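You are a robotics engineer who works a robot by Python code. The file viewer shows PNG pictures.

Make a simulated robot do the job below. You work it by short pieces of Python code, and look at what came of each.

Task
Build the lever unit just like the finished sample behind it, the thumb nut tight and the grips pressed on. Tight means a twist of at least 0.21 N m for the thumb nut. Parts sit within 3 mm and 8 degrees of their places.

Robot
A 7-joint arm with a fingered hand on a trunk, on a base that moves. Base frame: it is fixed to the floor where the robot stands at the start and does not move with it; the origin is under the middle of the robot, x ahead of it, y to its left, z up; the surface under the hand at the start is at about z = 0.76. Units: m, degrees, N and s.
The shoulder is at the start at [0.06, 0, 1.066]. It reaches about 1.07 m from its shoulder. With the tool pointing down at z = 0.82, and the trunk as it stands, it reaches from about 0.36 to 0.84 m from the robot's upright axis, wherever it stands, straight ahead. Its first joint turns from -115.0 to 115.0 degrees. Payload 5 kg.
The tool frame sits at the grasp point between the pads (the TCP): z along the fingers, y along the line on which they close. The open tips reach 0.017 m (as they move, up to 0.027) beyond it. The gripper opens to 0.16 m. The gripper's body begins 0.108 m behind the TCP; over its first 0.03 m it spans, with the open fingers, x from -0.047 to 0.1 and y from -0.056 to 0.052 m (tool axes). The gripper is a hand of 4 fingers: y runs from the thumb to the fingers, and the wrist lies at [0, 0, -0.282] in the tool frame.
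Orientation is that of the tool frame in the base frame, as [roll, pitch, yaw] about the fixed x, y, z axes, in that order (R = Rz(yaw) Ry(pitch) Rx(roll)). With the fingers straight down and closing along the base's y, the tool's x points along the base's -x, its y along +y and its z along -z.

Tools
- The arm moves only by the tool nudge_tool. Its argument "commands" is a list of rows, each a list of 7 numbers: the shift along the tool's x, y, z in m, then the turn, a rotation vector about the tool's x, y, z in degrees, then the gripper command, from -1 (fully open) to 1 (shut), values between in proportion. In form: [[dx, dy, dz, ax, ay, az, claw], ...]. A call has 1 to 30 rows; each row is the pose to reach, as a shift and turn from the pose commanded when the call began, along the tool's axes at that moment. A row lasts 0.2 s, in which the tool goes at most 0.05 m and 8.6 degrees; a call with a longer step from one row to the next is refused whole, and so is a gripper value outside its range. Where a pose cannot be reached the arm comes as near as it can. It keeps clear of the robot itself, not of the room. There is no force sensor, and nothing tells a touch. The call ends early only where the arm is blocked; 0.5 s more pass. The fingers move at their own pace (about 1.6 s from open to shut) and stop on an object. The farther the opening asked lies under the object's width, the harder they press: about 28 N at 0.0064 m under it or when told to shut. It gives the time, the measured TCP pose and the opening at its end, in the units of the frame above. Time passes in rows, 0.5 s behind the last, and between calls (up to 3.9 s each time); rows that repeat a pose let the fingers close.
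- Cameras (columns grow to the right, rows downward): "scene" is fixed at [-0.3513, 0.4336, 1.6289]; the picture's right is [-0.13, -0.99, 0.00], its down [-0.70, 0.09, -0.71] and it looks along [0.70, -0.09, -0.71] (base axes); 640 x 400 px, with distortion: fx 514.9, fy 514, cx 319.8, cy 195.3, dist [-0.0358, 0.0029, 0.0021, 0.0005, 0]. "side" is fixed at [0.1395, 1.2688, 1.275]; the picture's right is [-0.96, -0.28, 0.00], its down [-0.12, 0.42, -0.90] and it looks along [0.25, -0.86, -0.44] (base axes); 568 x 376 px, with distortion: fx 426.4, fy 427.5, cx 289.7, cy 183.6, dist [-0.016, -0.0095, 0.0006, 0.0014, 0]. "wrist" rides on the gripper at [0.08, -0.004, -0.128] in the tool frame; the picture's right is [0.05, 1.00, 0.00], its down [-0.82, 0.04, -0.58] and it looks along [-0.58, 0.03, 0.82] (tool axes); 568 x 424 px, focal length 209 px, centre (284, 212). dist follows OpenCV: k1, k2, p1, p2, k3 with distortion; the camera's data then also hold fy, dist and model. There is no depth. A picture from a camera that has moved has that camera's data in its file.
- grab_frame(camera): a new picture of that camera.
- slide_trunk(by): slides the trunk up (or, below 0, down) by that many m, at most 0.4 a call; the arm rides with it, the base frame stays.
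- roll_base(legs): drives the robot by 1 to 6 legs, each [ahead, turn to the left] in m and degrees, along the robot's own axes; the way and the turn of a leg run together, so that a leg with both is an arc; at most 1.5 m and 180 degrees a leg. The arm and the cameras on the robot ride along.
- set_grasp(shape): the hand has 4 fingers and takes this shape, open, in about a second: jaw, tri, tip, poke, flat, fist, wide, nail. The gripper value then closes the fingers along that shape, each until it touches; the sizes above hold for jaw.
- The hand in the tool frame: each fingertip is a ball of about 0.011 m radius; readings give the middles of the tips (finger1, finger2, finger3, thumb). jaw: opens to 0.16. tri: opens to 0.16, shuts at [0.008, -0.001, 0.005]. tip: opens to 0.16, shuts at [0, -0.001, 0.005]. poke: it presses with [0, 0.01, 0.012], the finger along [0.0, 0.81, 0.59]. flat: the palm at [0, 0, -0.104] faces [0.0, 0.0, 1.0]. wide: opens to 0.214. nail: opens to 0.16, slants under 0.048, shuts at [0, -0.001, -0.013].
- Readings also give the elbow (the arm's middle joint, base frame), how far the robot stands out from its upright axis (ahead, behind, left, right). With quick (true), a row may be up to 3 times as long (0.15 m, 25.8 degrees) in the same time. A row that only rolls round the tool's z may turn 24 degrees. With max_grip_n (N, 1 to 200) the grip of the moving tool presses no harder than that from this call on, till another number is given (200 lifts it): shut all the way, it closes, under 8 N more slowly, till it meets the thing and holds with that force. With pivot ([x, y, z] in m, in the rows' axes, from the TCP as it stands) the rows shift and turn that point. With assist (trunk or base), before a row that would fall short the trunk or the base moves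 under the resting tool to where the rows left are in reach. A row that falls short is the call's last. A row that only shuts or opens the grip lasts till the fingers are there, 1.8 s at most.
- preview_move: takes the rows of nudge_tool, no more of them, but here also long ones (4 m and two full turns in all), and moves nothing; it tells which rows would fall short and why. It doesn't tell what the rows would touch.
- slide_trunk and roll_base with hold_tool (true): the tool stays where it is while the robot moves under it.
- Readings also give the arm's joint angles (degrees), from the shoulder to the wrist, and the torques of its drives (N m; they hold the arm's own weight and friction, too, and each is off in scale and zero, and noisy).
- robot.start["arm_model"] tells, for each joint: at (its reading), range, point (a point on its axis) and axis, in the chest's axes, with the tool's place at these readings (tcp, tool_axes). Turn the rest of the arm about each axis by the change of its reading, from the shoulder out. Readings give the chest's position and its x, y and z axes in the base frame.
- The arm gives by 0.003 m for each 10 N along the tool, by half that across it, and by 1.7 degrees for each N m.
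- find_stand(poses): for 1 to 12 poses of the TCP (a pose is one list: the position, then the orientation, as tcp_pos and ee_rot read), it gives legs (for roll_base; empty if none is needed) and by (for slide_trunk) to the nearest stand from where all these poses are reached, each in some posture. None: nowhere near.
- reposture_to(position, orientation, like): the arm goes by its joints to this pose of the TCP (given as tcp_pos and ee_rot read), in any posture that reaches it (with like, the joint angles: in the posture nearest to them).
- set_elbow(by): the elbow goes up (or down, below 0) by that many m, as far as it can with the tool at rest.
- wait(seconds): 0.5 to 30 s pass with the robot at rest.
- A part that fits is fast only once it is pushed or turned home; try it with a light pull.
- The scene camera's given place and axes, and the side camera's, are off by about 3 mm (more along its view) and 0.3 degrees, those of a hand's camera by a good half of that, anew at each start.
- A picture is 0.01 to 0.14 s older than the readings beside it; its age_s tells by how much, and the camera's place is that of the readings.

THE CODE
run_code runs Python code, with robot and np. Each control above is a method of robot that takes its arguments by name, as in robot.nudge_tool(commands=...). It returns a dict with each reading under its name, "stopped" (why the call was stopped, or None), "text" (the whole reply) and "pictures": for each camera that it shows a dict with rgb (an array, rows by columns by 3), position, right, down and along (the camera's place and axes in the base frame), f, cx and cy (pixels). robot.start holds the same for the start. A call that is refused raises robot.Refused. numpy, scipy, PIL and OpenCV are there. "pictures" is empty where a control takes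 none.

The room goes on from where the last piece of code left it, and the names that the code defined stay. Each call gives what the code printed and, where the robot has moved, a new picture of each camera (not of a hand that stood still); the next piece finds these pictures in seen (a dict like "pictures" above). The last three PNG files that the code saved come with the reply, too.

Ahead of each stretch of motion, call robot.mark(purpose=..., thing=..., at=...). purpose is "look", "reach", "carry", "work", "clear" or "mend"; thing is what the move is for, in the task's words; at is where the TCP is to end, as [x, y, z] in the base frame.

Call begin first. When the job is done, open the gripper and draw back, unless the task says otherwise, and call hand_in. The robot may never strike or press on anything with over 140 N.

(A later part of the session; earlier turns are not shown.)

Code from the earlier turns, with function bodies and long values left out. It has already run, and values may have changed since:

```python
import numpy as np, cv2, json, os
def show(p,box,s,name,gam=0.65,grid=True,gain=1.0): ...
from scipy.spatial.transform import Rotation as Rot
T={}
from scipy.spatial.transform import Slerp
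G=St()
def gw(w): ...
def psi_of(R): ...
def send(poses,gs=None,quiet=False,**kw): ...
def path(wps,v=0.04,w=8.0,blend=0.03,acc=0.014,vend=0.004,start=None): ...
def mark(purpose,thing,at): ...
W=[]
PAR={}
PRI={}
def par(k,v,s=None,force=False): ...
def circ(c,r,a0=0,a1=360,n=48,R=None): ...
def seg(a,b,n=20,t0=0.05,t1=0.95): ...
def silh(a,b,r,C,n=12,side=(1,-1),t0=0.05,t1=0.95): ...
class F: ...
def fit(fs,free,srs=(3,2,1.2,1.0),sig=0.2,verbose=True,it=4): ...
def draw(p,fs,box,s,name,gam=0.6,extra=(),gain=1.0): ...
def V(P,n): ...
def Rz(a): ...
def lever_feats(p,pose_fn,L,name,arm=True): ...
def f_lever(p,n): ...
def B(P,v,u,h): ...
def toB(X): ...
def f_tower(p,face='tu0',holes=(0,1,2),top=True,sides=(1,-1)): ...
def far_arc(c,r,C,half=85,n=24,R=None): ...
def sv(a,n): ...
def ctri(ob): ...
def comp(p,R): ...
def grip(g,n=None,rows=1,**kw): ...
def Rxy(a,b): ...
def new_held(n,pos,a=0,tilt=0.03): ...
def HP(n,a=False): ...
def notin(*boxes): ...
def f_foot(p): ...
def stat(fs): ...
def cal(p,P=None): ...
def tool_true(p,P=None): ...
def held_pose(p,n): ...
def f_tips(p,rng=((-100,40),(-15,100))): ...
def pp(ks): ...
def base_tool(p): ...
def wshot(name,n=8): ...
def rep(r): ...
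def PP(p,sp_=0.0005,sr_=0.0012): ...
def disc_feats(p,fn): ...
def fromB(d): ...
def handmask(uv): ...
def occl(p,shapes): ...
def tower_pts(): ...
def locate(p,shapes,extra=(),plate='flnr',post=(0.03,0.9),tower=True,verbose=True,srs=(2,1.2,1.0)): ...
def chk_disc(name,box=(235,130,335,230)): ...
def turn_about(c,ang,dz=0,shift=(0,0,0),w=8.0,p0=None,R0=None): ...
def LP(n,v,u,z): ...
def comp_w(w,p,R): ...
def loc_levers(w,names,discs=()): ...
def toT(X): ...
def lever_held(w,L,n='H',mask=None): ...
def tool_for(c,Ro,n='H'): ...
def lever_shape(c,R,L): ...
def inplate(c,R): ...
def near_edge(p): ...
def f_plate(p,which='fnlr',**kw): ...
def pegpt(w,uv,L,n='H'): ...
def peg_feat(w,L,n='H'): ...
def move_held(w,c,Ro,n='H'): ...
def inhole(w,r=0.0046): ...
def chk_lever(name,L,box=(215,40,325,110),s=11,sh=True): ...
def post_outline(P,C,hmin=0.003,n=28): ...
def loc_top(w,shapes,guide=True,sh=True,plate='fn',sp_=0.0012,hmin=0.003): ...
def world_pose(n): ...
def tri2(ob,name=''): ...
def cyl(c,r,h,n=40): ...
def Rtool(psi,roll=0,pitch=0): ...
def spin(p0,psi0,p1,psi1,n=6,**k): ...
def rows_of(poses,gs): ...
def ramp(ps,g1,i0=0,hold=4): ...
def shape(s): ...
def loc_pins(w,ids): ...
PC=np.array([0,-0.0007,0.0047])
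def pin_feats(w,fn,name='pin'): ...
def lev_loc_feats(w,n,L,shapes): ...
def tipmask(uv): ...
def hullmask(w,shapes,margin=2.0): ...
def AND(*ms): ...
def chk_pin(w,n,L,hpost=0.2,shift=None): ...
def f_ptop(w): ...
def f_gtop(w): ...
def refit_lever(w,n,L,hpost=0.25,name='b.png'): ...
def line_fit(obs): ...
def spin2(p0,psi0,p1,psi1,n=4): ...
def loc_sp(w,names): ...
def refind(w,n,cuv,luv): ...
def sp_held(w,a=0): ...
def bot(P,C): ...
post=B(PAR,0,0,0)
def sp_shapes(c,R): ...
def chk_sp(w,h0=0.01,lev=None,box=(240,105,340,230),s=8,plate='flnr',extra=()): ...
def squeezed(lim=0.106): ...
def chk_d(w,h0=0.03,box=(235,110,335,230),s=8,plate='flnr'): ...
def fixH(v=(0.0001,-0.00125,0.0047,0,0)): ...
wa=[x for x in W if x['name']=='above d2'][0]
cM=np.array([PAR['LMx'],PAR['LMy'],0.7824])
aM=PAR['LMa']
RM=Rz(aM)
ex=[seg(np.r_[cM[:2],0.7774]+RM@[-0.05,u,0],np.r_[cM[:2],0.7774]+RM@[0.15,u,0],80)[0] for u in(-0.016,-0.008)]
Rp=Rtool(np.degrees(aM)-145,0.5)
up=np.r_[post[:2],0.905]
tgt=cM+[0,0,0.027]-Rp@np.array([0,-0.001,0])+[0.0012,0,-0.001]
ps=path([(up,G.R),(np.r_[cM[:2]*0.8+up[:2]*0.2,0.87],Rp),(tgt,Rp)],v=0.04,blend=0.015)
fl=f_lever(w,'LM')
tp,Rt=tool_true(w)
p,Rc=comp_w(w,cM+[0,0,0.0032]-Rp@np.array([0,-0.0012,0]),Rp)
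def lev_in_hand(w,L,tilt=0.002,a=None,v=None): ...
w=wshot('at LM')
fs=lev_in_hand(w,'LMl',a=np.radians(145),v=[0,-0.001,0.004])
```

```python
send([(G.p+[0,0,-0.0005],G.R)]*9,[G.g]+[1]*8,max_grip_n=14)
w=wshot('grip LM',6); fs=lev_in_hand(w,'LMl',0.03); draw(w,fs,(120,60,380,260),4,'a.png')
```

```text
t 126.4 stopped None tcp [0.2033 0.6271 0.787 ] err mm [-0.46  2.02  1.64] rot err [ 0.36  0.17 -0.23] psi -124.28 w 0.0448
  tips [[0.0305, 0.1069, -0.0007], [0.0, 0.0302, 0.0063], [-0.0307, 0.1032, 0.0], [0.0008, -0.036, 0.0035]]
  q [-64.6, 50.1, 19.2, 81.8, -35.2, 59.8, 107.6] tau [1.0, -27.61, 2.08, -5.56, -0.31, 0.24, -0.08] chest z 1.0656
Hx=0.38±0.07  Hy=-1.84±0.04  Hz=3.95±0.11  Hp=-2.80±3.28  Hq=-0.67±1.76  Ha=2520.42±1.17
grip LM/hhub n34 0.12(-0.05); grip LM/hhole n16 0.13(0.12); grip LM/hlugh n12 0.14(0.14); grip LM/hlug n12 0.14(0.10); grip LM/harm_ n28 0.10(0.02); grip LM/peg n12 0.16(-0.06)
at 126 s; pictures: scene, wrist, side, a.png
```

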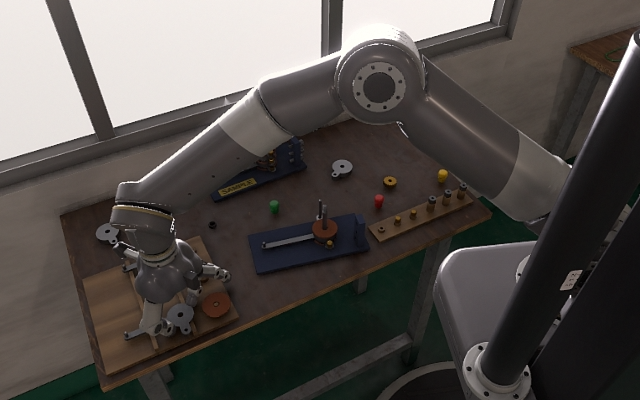

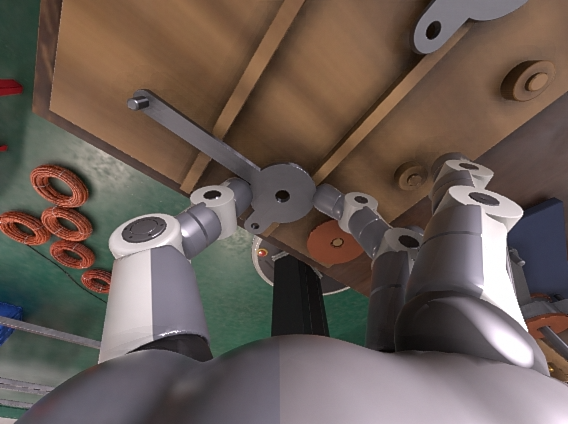

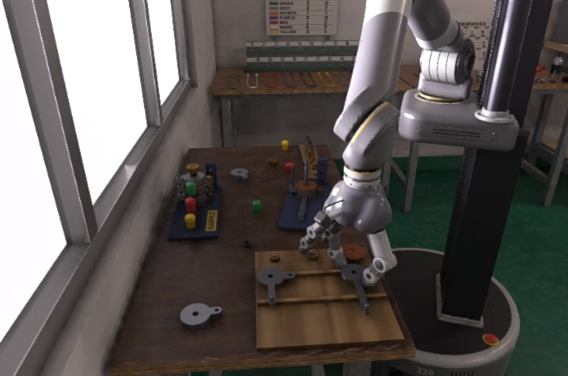

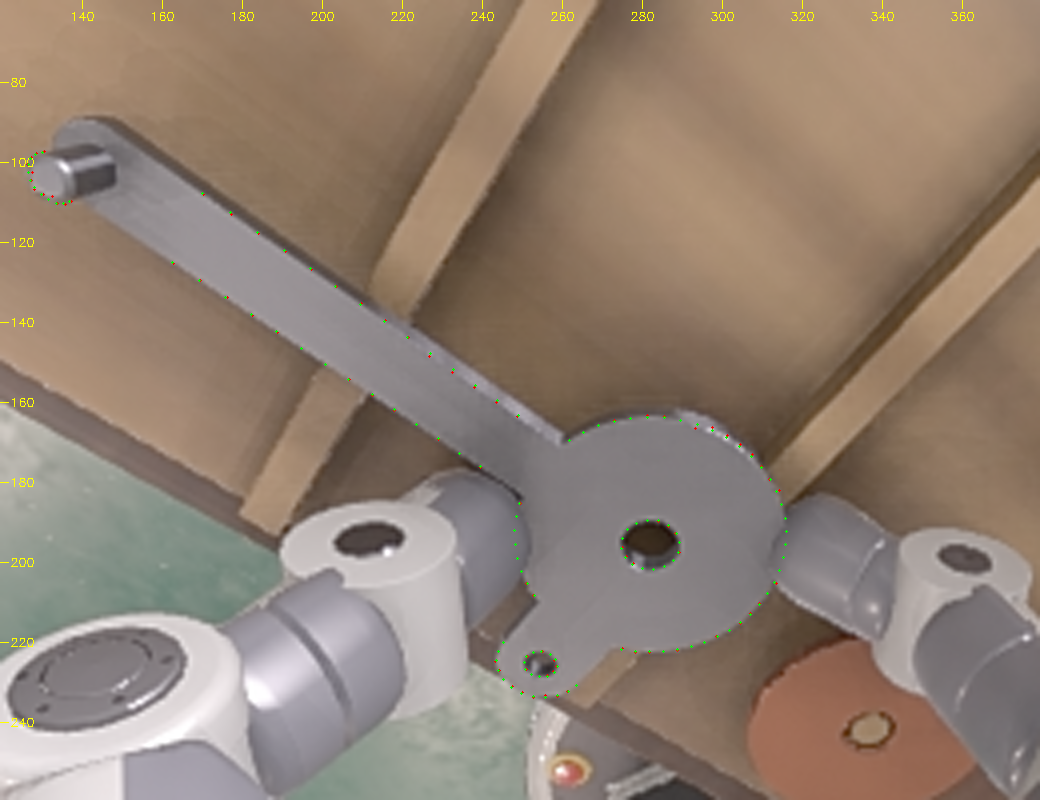

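```python
mark('carry','middle lever',B(PAR,0,0,0.11))
send(path([(G.p+[0,0,0.015],G.R,0.003)],blend=0,vend=0.003))
w=wshot('lift LM',6); fs=lev_in_hand(w,'LMl',0.05); draw(w,fs,(120,60,380,260),4,'a.png')
```

```text
t 127.8 stopped None tcp [0.2026 0.6261 0.8005] err mm [-1.1   1.03  0.16] rot err [ 0.28  0.07 -0.22] psi -124.27 w 0.0444
  tips [[0.03, 0.0955, 0.0037], [0.0, 0.0302, 0.0063], [-0.0304, 0.0956, 0.0037], [0.0008, -0.036, 0.0035]]
  q [-64.8, 48.9, 19.1, 81.7, -35.3, 61.5, 107.0] tau [-0.43, -28.75, 3.78, -7.17, 0.0, 0.16, -0.16] chest z 1.0656
Hx=0.40±0.08  Hy=-1.69±0.04  Hz=4.11±0.13  Hp=9.02±3.61  Hq=-49.84±1.93  Ha=2519.70±1.21
lift LM/hhub n34 0.20(-0.03); lift LM/hhole n16 0.11(0.09); lift LM/hlugh n12 0.17(0.17); lift LM/hlug n12 0.15(0.01); lift LM/harm_ n28 0.06(0.05); lift LM/peg n12 0.19(-0.03)
at 128 s; pictures: scene, wrist, side, a.png
```

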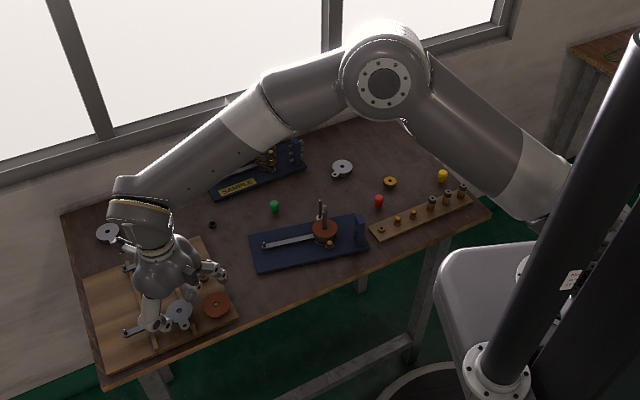

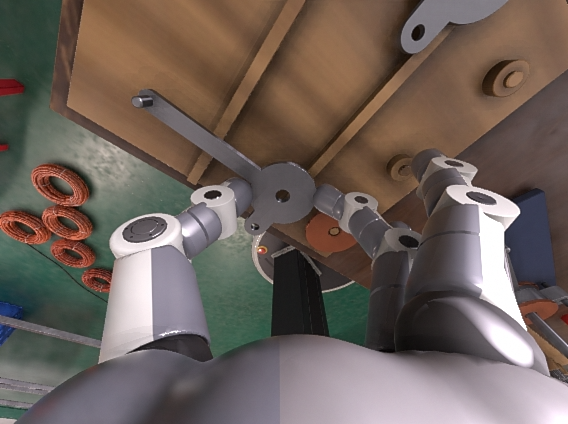

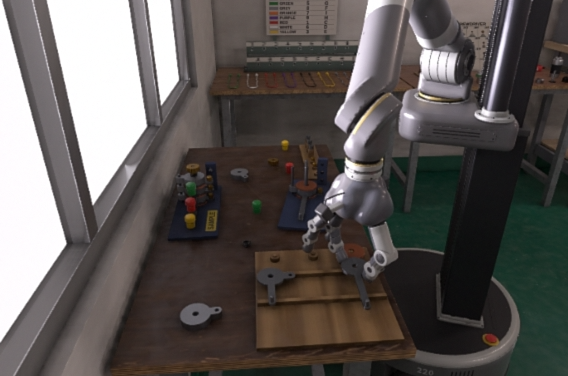

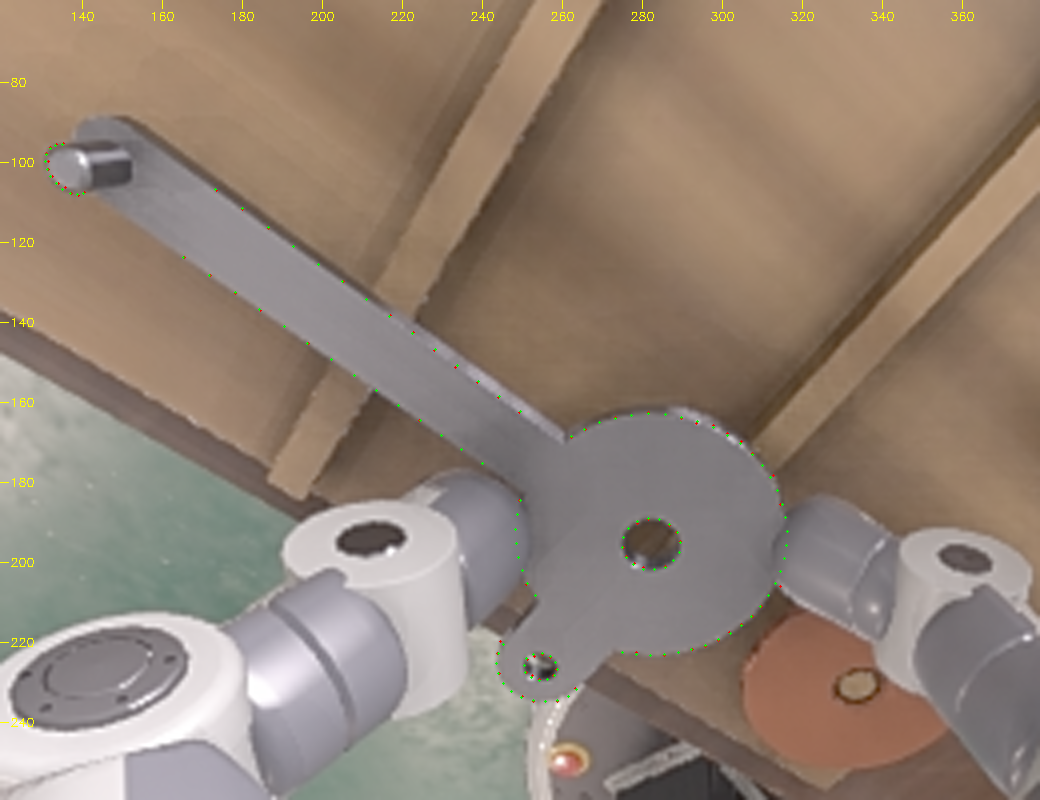

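```python
Ro=Rz(PAR['Ba']); pt,Rt=tool_for(B(PAR,0,0,0.108),Ro); pt=pt+[0.0003,-0.0005,-0.0005]; print(pt,psi_of(Rt))
mid=np.r_[G.p[:2]*0.72+pt[:2]*0.28,0.895]
Rm=Slerp([0,1],Rot.from_matrix([G.R,Rt]))(0.4).as_matrix()
ps=path([(G.p+[0,0,0.015],G.R),(mid,Rm),(np.r_[pt[:2],0.895],Rt),(pt,Rt,0.008)],v=0.04,blend=0.012,acc=0.010); print(len(ps)); send(ps)
def chk_l(w,L,h0=0.03,box=(235,110,335,240),s=8,plate='flnr',tilt=0.08):
    fs=lev_in_hand(w,L,tilt)
    c,R=held_pose(w,'H')(PAR); sh=[np.array(s_) for s_ in lever_shape(c,R,PAR[L])]; m=occl(w,sh); m2=occl(w,sh+[tower_pts()])
    ks=PP(w,0.0015,0.0012); PRI[w['name']+'_dz']=(0,0.0006)
    g=f_plate(w,plate)
    for f in g: f.mask=m2; f.w=0.4
    g+=[F(w,lambda P,C:silh(B(P,P['guide_v'],0,h0),B(P,P['guide_v'],0,P['guide_h']-0.002),P['guide_r'],C,24),name='guide',mask=m,w=0.6),
        F(w,lambda P,C:silh(B(P,0,0,h0),B(P,0,0,P['sh_h']),P['post_r'],C,24),name='post',mask=m,w=0.6)]
    t=f_tower(w)
    for f in t: f.mask=m; f.w=0.6
    g+=t
    fit(g,ks,srs=(3,2,1.2,1),verbose=1); stat([f for f in g if f.ok.sum()])
    c,R=held_pose(w,'H')(PAR); print('top',inplate(c,R),'true-cmd',(tool_true(w)[0]-w['cp'])*1e3)
    draw(w,fs+g,box,s,'a.png',extra=[circ(B(PAR,0,0,0.095),0.0033)[0]]); draw(w,fs+g,(100,0,400,260),3,'b.png'); w['fs']=fs+g; return toB(c)
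w=wshot('LM over post'); chk_l(w,'LMl',h0=0.045)
```

```text
[0.3708 0.3297 0.8818] -135.85835551499372
14
t 131.0 stopped None tcp [0.37   0.3297 0.881 ] err mm [-0.78 -0.01 -0.81] rot err [-0.14  0.04  0.17] psi -135.69 w 0.0443
  tips [[0.03, 0.0955, 0.0037], [0.0, 0.0302, 0.0063], [-0.0298, 0.0946, 0.0052], [0.0008, -0.036, 0.0035]]
  q [-31.2, 16.7, 17.2, 121.5, -19.3, 46.4, 86.4] tau [-0.51, -18.24, 1.07, -6.46, -0.06, 0.02, -0.1] chest z 1.0653
Hx=0.76±0.08  Hy=-1.70±0.04  Hz=3.84±0.14  Hp=15.41±3.75  Hq=-78.81±2.03  Ha=2522.53±1.21
LM over post/hhub n34 0.18(0.02); LM over post/hhole n16 0.14(0.12); LM over post/hlugh n11 0.21(0.21); LM over post/hlug n12 0.14(-0.09); LM over post/harm_ n28 0.24(0.07); LM over post/peg n12 0.17(-0.00)
LM over post_dx=0.89±0.11  LM over post_dy=0.78±0.21  LM over post_dz=0.10±0.31  LM over post_rx=-0.33±1.12  LM over post_ry=-1.37±1.02  LM over post_rz=-1.11±0.89
LM over post/plf n40 0.29(0.21); LM over post/pll n18 0.05(0.01); LM over post/plr n4 0.23(0.23); LM over post/guide n48 0.37(0.09)
top v,u,h [  0.72   0.41 107.07] tilt [1.12 1.43] yaw 0.27 true-cmd [ 0.1144  0.7702 -0.7022]
at 131 s; pictures: scene, wrist, side, a.png, b.png
```

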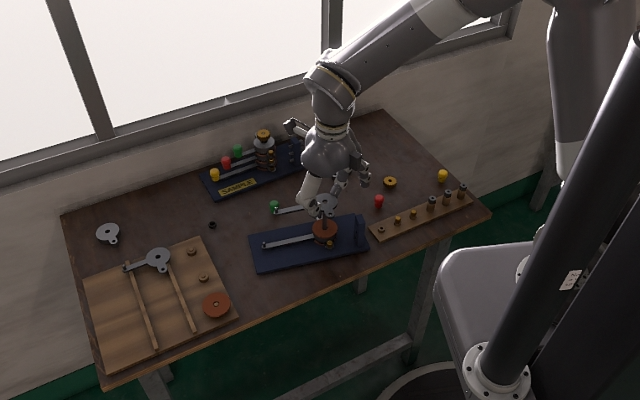

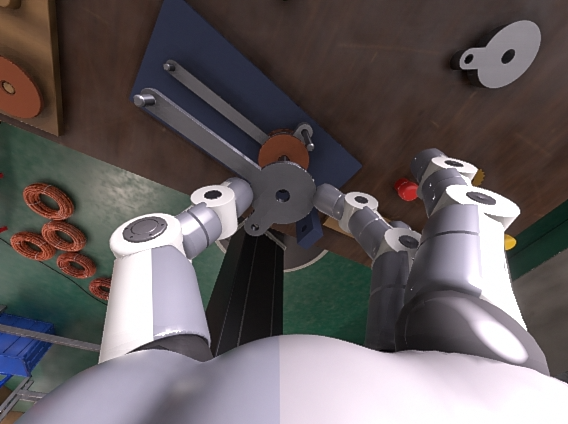

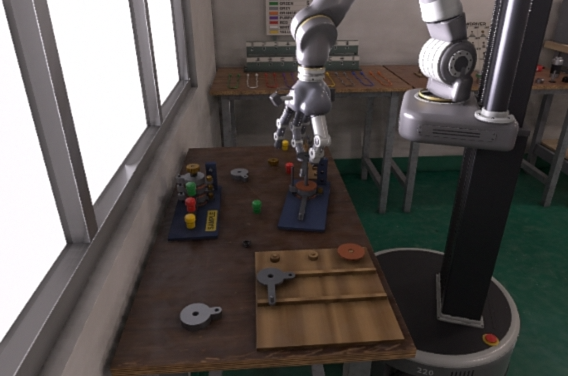

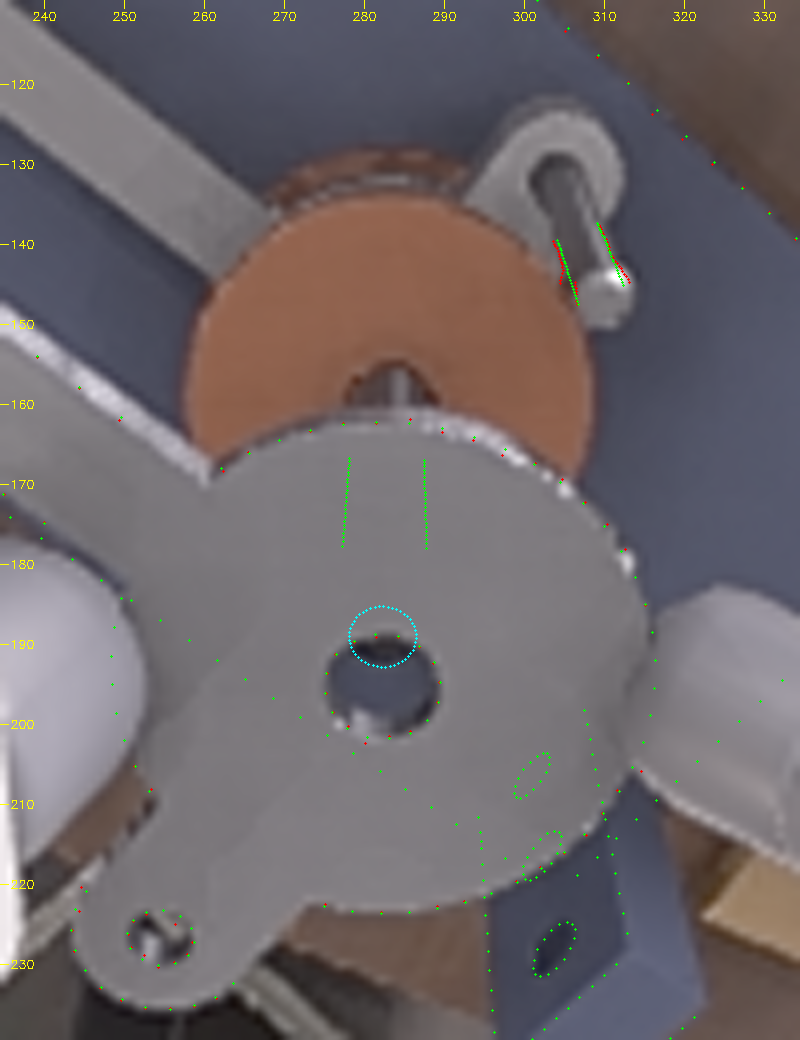

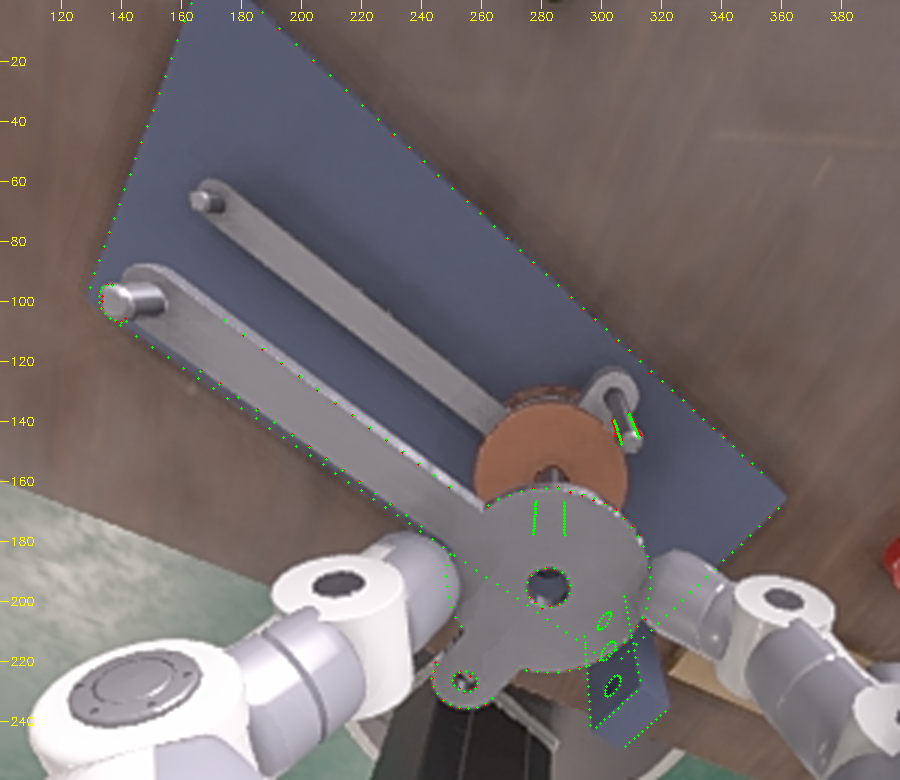

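```python
Rl=Rz(PAR['Ba'])
p,R=move_held(w,B(PAR,0,0,0.1015),Rl); print((p-G.p)*1e3)
send(path([(p,R)],v=0.005))
w=wshot('LM at tip'); e=chk_l(w,'LMl',h0=0.045,box=(255,165,315,225),s=12)
if np.hypot(*e[:2])<0.0022 and e[2]>0.1002:
    p,R=move_held(w,B(PAR,0,0,0.084),Rl); print((p-G.p)*1e3)
    p1=p.copy(); p1[2]=G.p[2]-0.0005
    send([(p1,R)]+path([(p,R)],v=0.005,start=(p1,R)))
    w=wshot('LM on thread'); e=chk_l(w,'LMl',h0=0.045,box=(255,165,315,225),s=12)
```

```text
[-0.7166 -0.615  -5.6183]
t 131.7 stopped None tcp [0.3695 0.3306 0.8755] err mm [-0.56  1.48 -0.73] rot err [-0.16 -0.08 -0.08] psi -136.18 w 0.0443
  tips [[0.03, 0.0955, 0.0037], [0.0, 0.0302, 0.0063], [-0.0298, 0.0946, 0.0052], [0.0008, -0.036, 0.0035]]
  q [-31.0, 16.2, 17.1, 123.5, -18.0, 42.4, 87.9] tau [-0.35, -17.99, 1.14, -5.87, 0.14, -0.19, -0.09] chest z 1.0652
Hx=0.71±0.10  Hy=-1.74±0.04  Hz=3.86±0.17  Hp=18.52±3.74  Hq=-78.51±2.62  Ha=2522.34±1.25
LM at tip/hhub n34 0.16(0.03); LM at tip/hhole n16 0.13(0.09); LM at tip/hlugh n12 0.15(0.10); LM at tip/hlug n12 0.24(-0.18); LM at tip/harm_ n28 0.25(0.06); LM at tip/peg n5 0.39(0.39)
LM at tip_dx=0.08±0.10  LM at tip_dy=-1.18±0.20  LM at tip_dz=0.32±0.26  LM at tip_rx=0.17±1.12  LM at tip_ry=-0.68±1.02  LM at tip_rz=-0.43±0.88
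LM at tip/plf n40 0.38(0.32); LM at tip/pll n19 0.07(0.03); LM at tip/pln n19 0.16(-0.16); LM at tip/plr n4 0.34(-0.34); LM at tip/guide n45 0.22(0.04)
top v,u,h [ -0.7   -0.37 101.77] tilt [-0.19  0.14] yaw -0.22 true-cmd [-0.4807  0.3056 -0.4096]
[  0.6615   0.4651 -17.7788]
t 133.0 stopped None tcp [0.3704 0.331  0.8587] err mm [-0.29  1.37  0.23] rot err [ 0.2   0.07 -0.33] psi -136.20 w 0.0443
  tips [[0.03, 0.0955, 0.0037], [0.0, 0.0302, 0.0063], [-0.0298, 0.0946, 0.0052], [0.0008, -0.036, 0.0035]]
  q [-30.9, 18.4, 16.8, 123.8, -17.3, 39.5, 88.4] tau [0.2, -18.56, 1.82, -6.02, 0.09, -0.14, -0.17] chest z 1.0652
Hx=0.72±0.08  Hy=-1.78±0.04  Hz=3.84±0.14  Hp=21.68±3.72  Hq=-83.60±2.04  Ha=2522.69±1.20
LM on thread/hhub n34 0.17(0.03); LM on thread/hhole n15 0.19(-0.02); LM on thread/hlugh n12 0.15(0.12); LM on thread/hlug n12 0.16(-0.13); LM on thread/harm_ n28 0.19(0.08); LM on thread/peg n12 0.31(0.05)
LM on thread_dx=1.01±0.09  LM on thread_dy=-0.62±0.17  LM on thread_dz=0.53±0.27  LM on thread_rx=0.46±1.11  LM on thread_ry=-0.26±1.06  LM on thread_rz=-0.60±0.85
LM on thread/plf n39 0.43(0.32); LM on thread/pll n18 0.08(0.00); LM on thread/pln n17 0.11(-0.11); LM on thread/plr n2 0.57(-0.57); LM on thread/guide n48 0.20(-0.01)
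top v,u,h [ 1.24  0.33 85.21] tilt [ 0.25 -0.08] yaw -0.24 true-cmd [0.719  0.7533 0.7575]
at 133 s; pictures: scene, wrist, side, a.png, b.png
```

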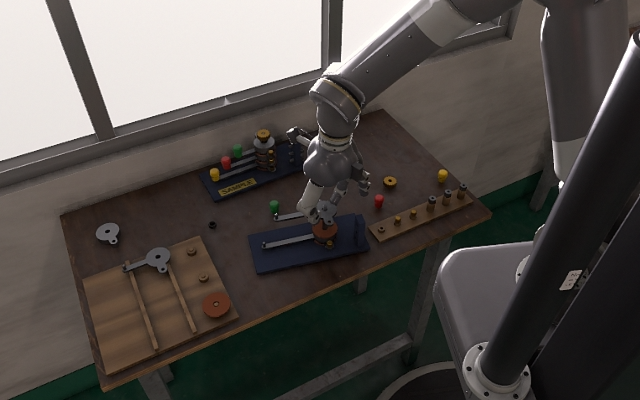

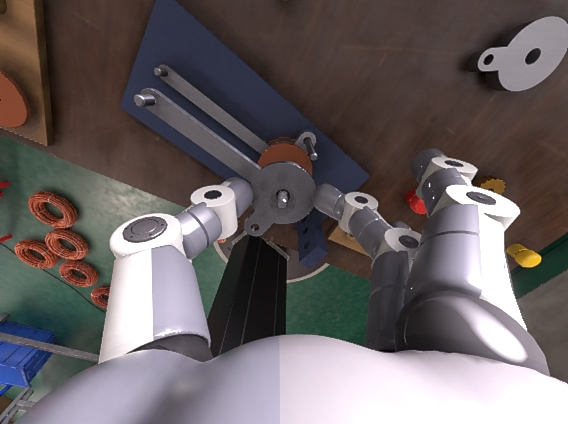

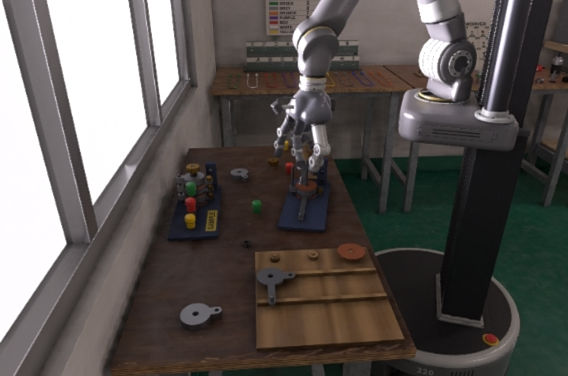

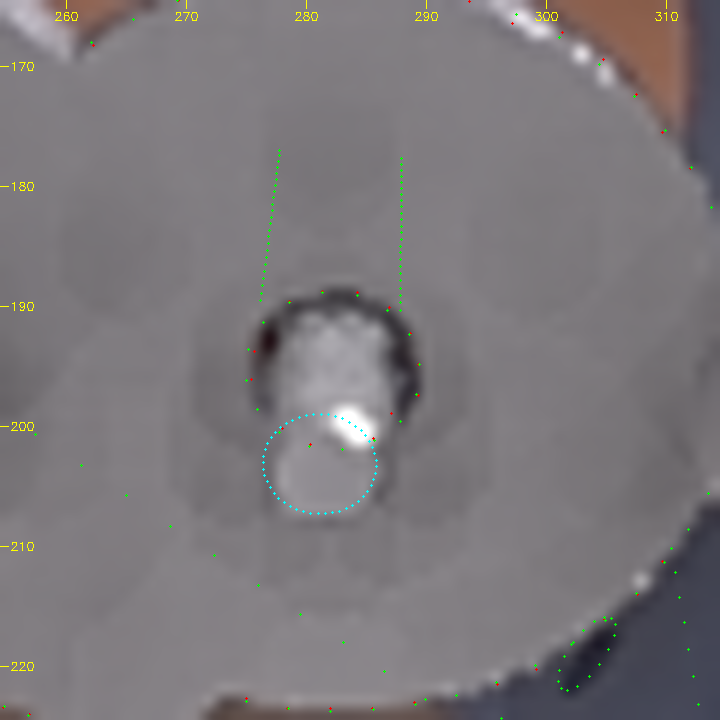

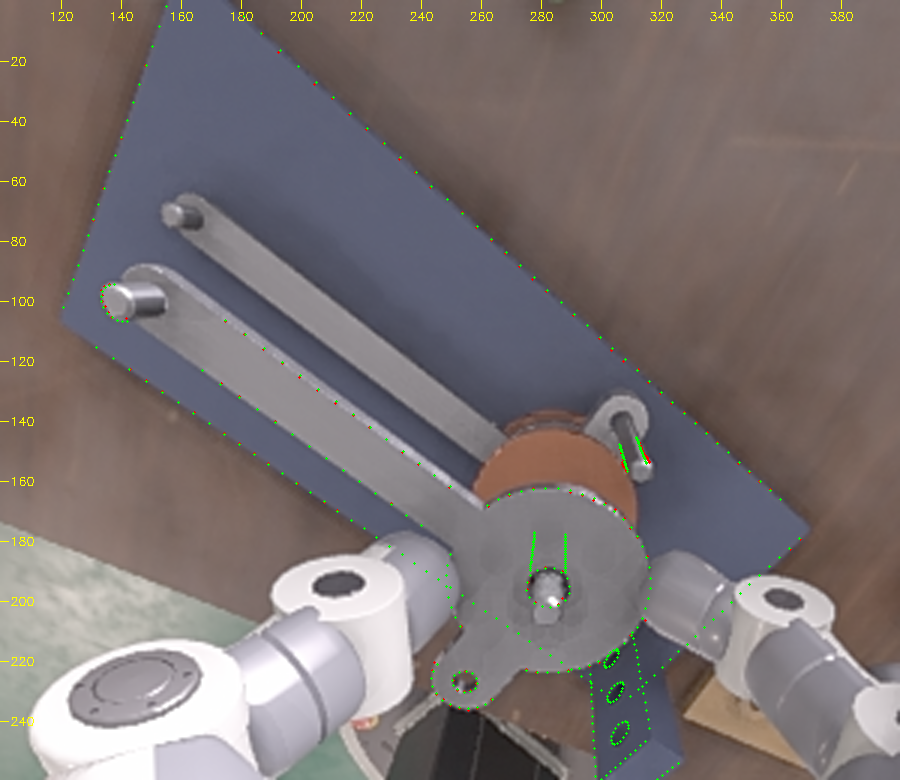

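```python
p,R=move_held(w,B(PAR,0.0003,0,0.068),Rl); print((p-G.p)*1e3)
p1=p.copy(); p1[2]=G.p[2]-0.001; q0=PAR['Hq']
send([(p1,R)]+path([(p,R)],v=0.005,start=(p1,R),vend=0.005))
w=wshot('LM past shoulder'); e=chk_l(w,'LMl',h0=0.045)
if abs(PAR['Hz']-0.0039)<0.001 and abs(PAR['Hq']-q0)<0.04:
    p,R=move_held(w,B(PAR,0,0,0.0345),Rl); print((p-G.p)*1e3)
    send(path([(p,R)],v=0.010,vend=0.003))
    w=wshot('LM down'); e=chk_l(w,'LMl',h0=0.045)
```

```text
[ -0.8902  -0.4587 -17.2024]
t 134.4 stopped None tcp [0.3695 0.3295 0.8416] err mm [-0.31  0.35  0.37] rot err [ 0.21 -0.13  0.02] psi -135.61 w 0.0439
  tips [[0.03, 0.0955, 0.0037], [0.0, 0.0302, 0.0063], [-0.0298, 0.0946, 0.0052], [0.0008, -0.036, 0.0035]]
  q [-31.9, 20.0, 16.0, 124.9, -18.1, 36.1, 90.4] tau [-0.02, -17.92, 0.63, -3.72, 0.09, 0.35, -0.09] chest z 1.0653
Hx=0.87±0.08  Hy=-1.62±0.04  Hz=4.05±0.13  Hp=12.53±3.78  Hq=-75.72±1.97  Ha=2517.53±1.20
LM past shoulder/hhub n32 0.15(0.02); LM past shoulder/hhole n15 0.30(0.06); LM past shoulder/hlugh n12 0.11(0.10); LM past shoulder/hlug n12 0.19(-0.00); LM past shoulder/harm_ n28 0.18(0.05); LM past shoulder/peg n12 0.23(0.00)
LM past shoulder_dx=0.63±0.07  LM past shoulder_dy=-0.40±0.17  LM past shoulder_dz=0.28±0.26  LM past shoulder_rx=0.54±1.12  LM past shoulder_ry=-0.18±1.04  LM past shoulder_rz=-0.74±0.86
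LM past shoulder/plf n37 0.34(0.09); LM past shoulder/pll n17 0.18(-0.06); LM past shoulder/pln n16 0.09(0.03); LM past shoulder/plr n1 0.39(-0.39); LM past shoulder/guide n46 0.18(-0.00)
top v,u,h [ 0.02 -0.76 67.7 ] tilt [-0.26 -0.68] yaw 0.06 true-cmd [ 0.3212 -0.0504  0.6572]
[ -0.1216   0.8015 -33.1764]
t 135.4 stopped None tcp [0.3701 0.3301 0.8091] err mm [0.46 0.18 1.  ] rot err [ 0.19 -0.17  0.  ] psi -135.70 w 0.0439
  tips [[0.03, 0.0955, 0.0037], [0.0, 0.0302, 0.0063], [-0.0298, 0.0946, 0.0052], [0.0008, -0.036, 0.0035]]
  q [-32.2, 24.5, 16.0, 124.9, -21.2, 32.0, 95.4] tau [0.22, -19.37, 0.44, -3.31, -0.08, 0.36, -0.07] chest z 1.0659
Hx=0.81±0.07  Hy=-1.70±0.04  Hz=4.27±0.13  Hp=10.13±3.52  Hq=-74.92±1.89  Ha=2516.16±1.12
LM down/hhub n33 0.10(0.00); LM down/hhole n12 0.17(-0.08); LM down/hlugh n12 0.18(0.18); LM down/hlug n12 0.15(-0.02); LM down/harm_ n28 0.05(0.02); LM down/peg n12 0.13(0.07)
LM down_dx=0.09±0.05  LM down_dy=-1.09±0.15  LM down_dz=0.62±0.26  LM down_rx=0.62±1.12  LM down_ry=0.07±1.02  LM down_rz=-0.04±0.85
LM down/plf n33 0.24(-0.10); LM down/pll n14 0.07(-0.05); LM down/pln n14 0.12(0.03); LM down/guide n37 0.11(-0.02)
top v,u,h [ 0.02 -0.84 35.24] tilt [ 0.03 -0.11] yaw -0.05 true-cmd [ 0.5529 -0.9064  1.6208]
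at 135 s; pictures: scene, wrist, side, a.png, b.png
```

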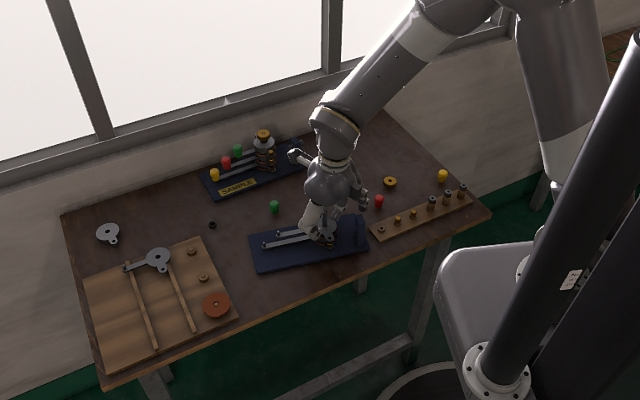

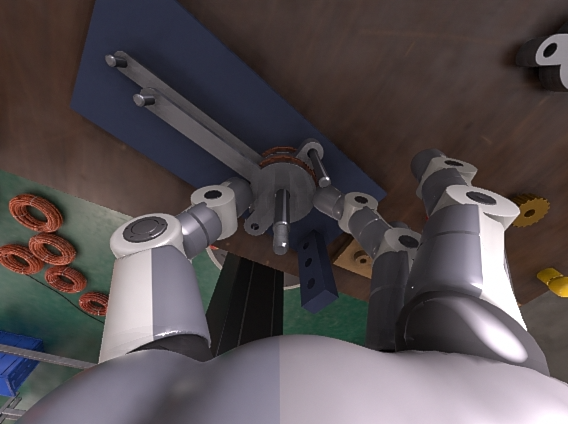

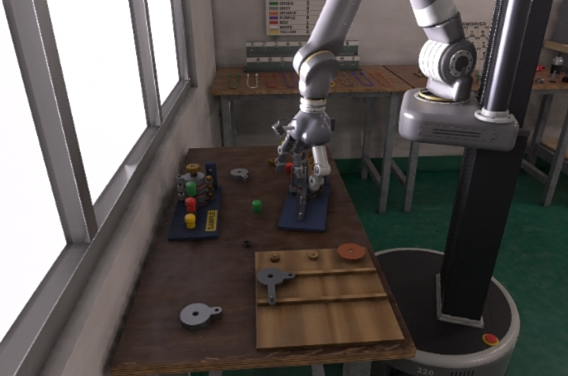

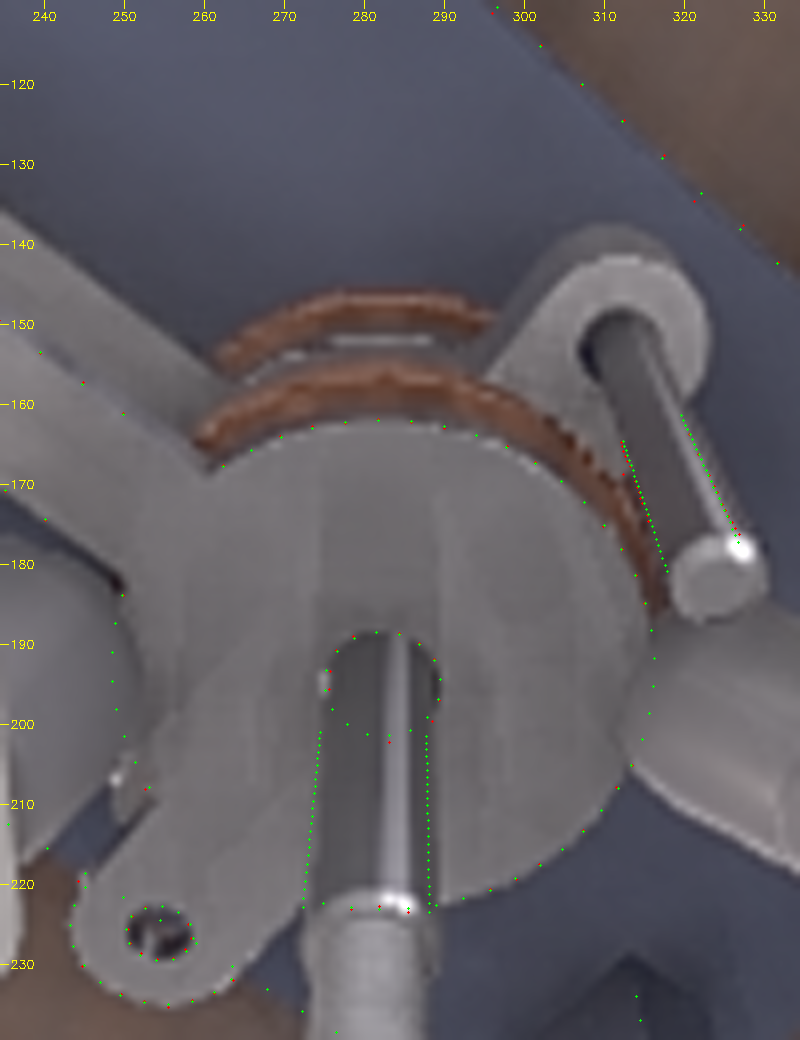

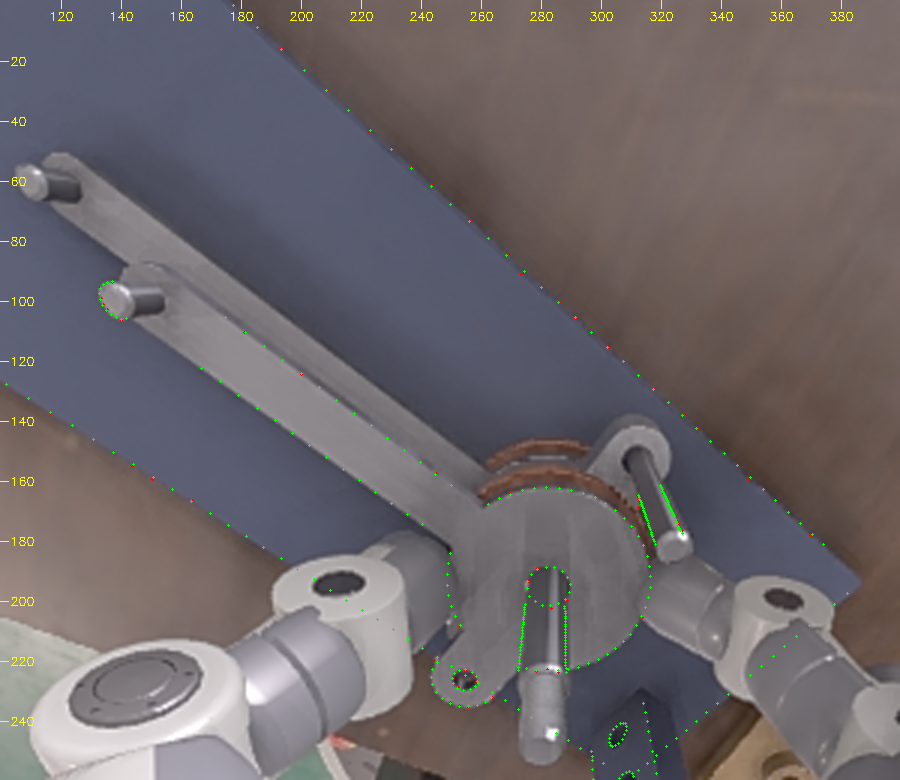

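```python
mark('clear','middle lever',G.p+[0,0,0.085])
p0=G.p.copy()
send([(p0+[0,0.0004,-0.0012],G.R),(p0+[0,0.0004,-0.002],G.R),(p0+[0,0.0004,-0.002],G.R),(p0+[0,0.0004,-0.002],G.R)],[gw(0.046),gw(0.051),gw(0.057),gw(0.064)])
w=wshot('LM released')
def fit_on_post(w,n,L,h,h0,plate='flnr',box=(100,30,400,300),s=3,mask=None):
    c=B(PAR,0,0,h); sh=[np.array(s_) for s_ in lever_shape(c,Rz(PAR['Ba']),PAR[L])]
    ks=PP(w,0.0015,0.0012); PRI[w['name']+'_dz']=(0,0.0006)
    g=f_plate(w,plate); m2=occl(w,[tower_pts()]+sh)
    for f in g: f.mask=m2; f.w=0.4
    g+=[F(w,lambda P,C:silh(B(P,P['guide_v'],0,h0),B(P,P['guide_v'],0,P['guide_h']-0.004),P['guide_r'],C,24),name='guide',w=0.6),F(w,lambda P,C:silh(B(P,0,0,h0),B(P,0,0,P['sh_h']),P['post_r'],C,24),name='post',w=0.3)]+f_tower(w)
    fit(g,ks,srs=(3,2,1.2,1),verbose=1)
    for k,v in zip('xyz',c): par(n+k,v,0.002,True)
    par(n+'p',0,0.03,True);par(n+'q',0,0.03,True);par(n+'a',PAR['Ba'],None,True)
    fn=world_pose(n); fs=lever_feats(w,fn,PAR[L],'m'); fs=[fs[0]]+fs[2:]
    def pg(P,C): c,R=fn(P); return far_arc(c+R@[0,P[L],P['peg_h']-0.0003],P['peg_r'],C,100,12,R)
    fs.append(F(w,pg,name='peg',w=0.7))
    m=hullmask(w,[np.vstack(cyl(B(PAR,0,0,0.095),0.005,0.095-h)),np.vstack(cyl(B(PAR,0.035,0,0.077),0.003,0.077-h))])
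    for f in fs: f.mask=m if mask is None else AND(m,mask)
    fit(fs,[n+k for k in 'xyzpqa'],srs=(4,2,1),verbose=2); print(inplate(*fn(PAR))); draw(w,g+fs,box,s,'a.png')
fit_on_post(w,'M2','LMl',0.031,0.045)
```

```text
t 137.1 stopped None tcp [0.37   0.3315 0.8073] err mm [0.29 1.18 1.25] rot err [ 0.29 -0.2   0.08] psi -135.62 w 0.0627
  tips [[0.0297, 0.1243, -0.0132], [0.0, 0.0425, 0.0047], [-0.0296, 0.1238, -0.0146], [0.0001, -0.0434, 0.0047]]
  q [-32.5, 24.8, 15.8, 124.8, -21.3, 31.7, 95.7] tau [0.09, -19.06, 1.6, -4.19, 0.09, -0.11, -0.13] chest z 1.0659
LM released_dx=0.53±0.04  LM released_dy=-0.71±0.09  LM released_dz=-0.20±0.06  LM released_rx=-0.74±0.76  LM released_ry=0.57±0.81  LM released_rz=-2.13±0.50
M2x=369.91±0.04  M2y=331.63±0.06  M2z=802.55±0.13  M2p=-1.44±2.60  M2q=3.47±3.06  M2a=148.04±1.06
LM released/mhub n39 0.14(-0.00); LM released/mlugh n12 0.15(0.13); LM released/mlug n12 0.07(-0.03); LM released/marm_ n28 0.05(0.03); LM released/peg n11 0.21(0.14)
v,u,h [ 0.19 -0.3  32.27] tilt [0.21 0.05] yaw -0.01
at 137 s; pictures: scene, wrist, side, a.png
```

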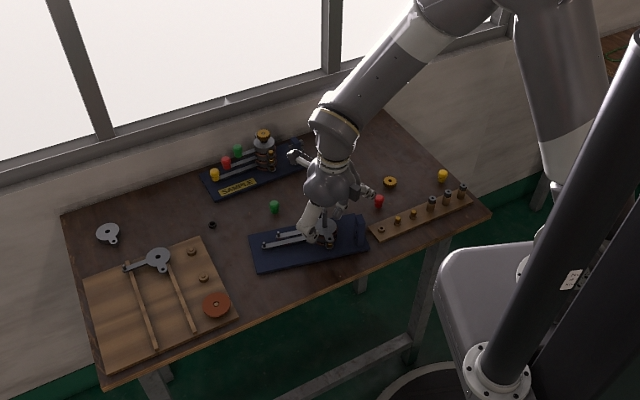

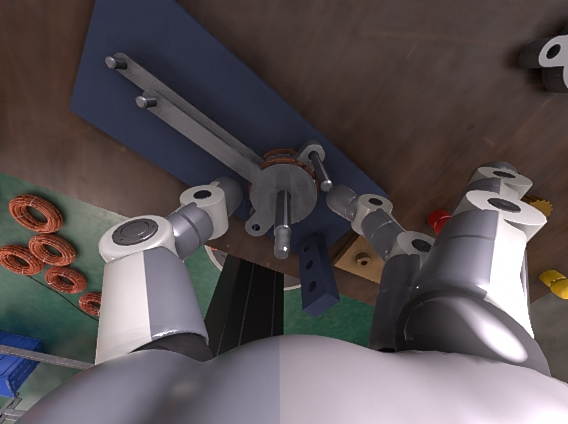

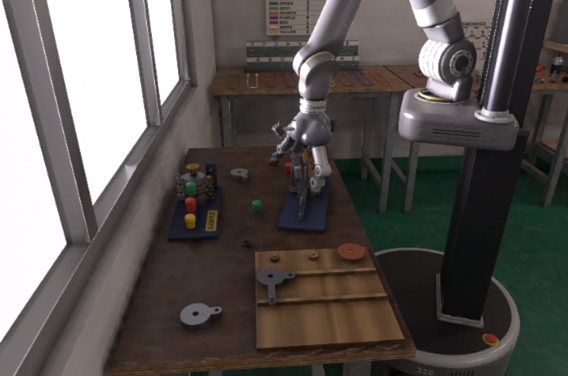

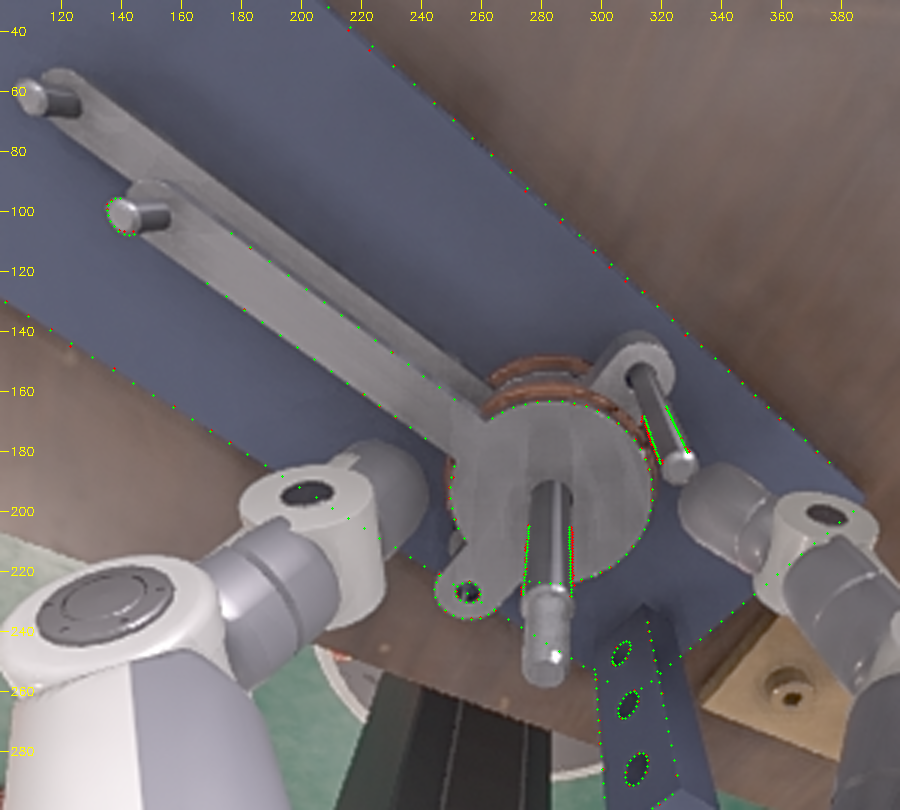

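```python
print(T['pin2'],PC)
Rp=Rtool(-55,4.5); gp=T['pin2']-[0,0,0.003]; tgt=gp+[0,0,0.026]-Rp@PC
up=np.r_[post[:2],0.908]
mark('reach','brass pin',gp-Rp@PC)
ps=path([(up,Rtool(-135.6,0.5)),(np.r_[tgt[:2]*0.85+up[:2]*0.15,0.885],Rtool(-70,4)),(tgt,Rp)],v=0.04,blend=0.015)
print(np.array([np.r_[toB(p)*1e3,psi_of(R_)] for p,R_ in ps]).round(0))
send(ps,ramp(ps,gw(0.024),i0=5))
w=wshot('above pin2'); fs=loc_pins(w,[2,3]); draw(w,fs,(230,140,340,250),8,'a.png')
tp,Rt=tool_true(w); print('true-cmd',(tp-w['cp'])*1e3,'off',(tp-w['_tool'][0])*1e3,'pin in tool',Rt.T@(T['pin2']-tp)*1e3)
```

```text
[0.3853 0.1672 0.7885] [ 0.     -0.0007  0.0047]
[[  -0.   -1.   48. -136.]
 [  -0.   -1.   74. -136.]
 [  -0.   -0.  112. -136.]
 [  -0.   -9.  136. -132.]
 [  -1.  -25.  134. -124.]
 [  -2.  -42.  131. -116.]
 [  -3.  -59.  128. -108.]
 [  -4.  -75.  125. -100.]
 [  -5.  -92.  123.  -93.]
 [  -6. -109.  120.  -85.]
 [  -7. -125.  117.  -77.]
 [  -7. -141.  109.  -69.]
 [  -8. -154.   78.  -62.]
 [  -8. -162.   56.  -57.]
 [  -9. -165.   46.  -55.]]
t 140.6 stopped None tcp [0.3854 0.1666 0.8142] err mm [-0.17 -0.83 -2.04] rot err [-0.22 -0.01 -0.13] psi -55.12 w 0.0238
  tips [[0.0297, 0.1243, -0.0132], [-0.0002, 0.0229, 0.0058], [-0.0296, 0.1238, -0.0146], [-0.0001, -0.0242, 0.0034]]
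  q [-7.6, 15.3, 20.1, 139.3, -19.0, 25.8, -3.2] tau [-0.55, -14.91, 0.91, -3.05, 0.03, -0.21, -0.13] chest z 1.0659
above pin2/pinfar n10 0.54(-0.49); above pin2/pinnear n12 0.11(-0.07); above pin2/pinfar n10 0.50(0.31); above pin2/pinnear n12 0.19(-0.11)
true-cmd [ 0.6075 -1.422  -1.7578] off [ 0.7773 -0.5959  0.287 ] pin in tool [ 1.6022 -1.9954 25.9005]
at 141 s; pictures: scene, wrist, side, a.png
```

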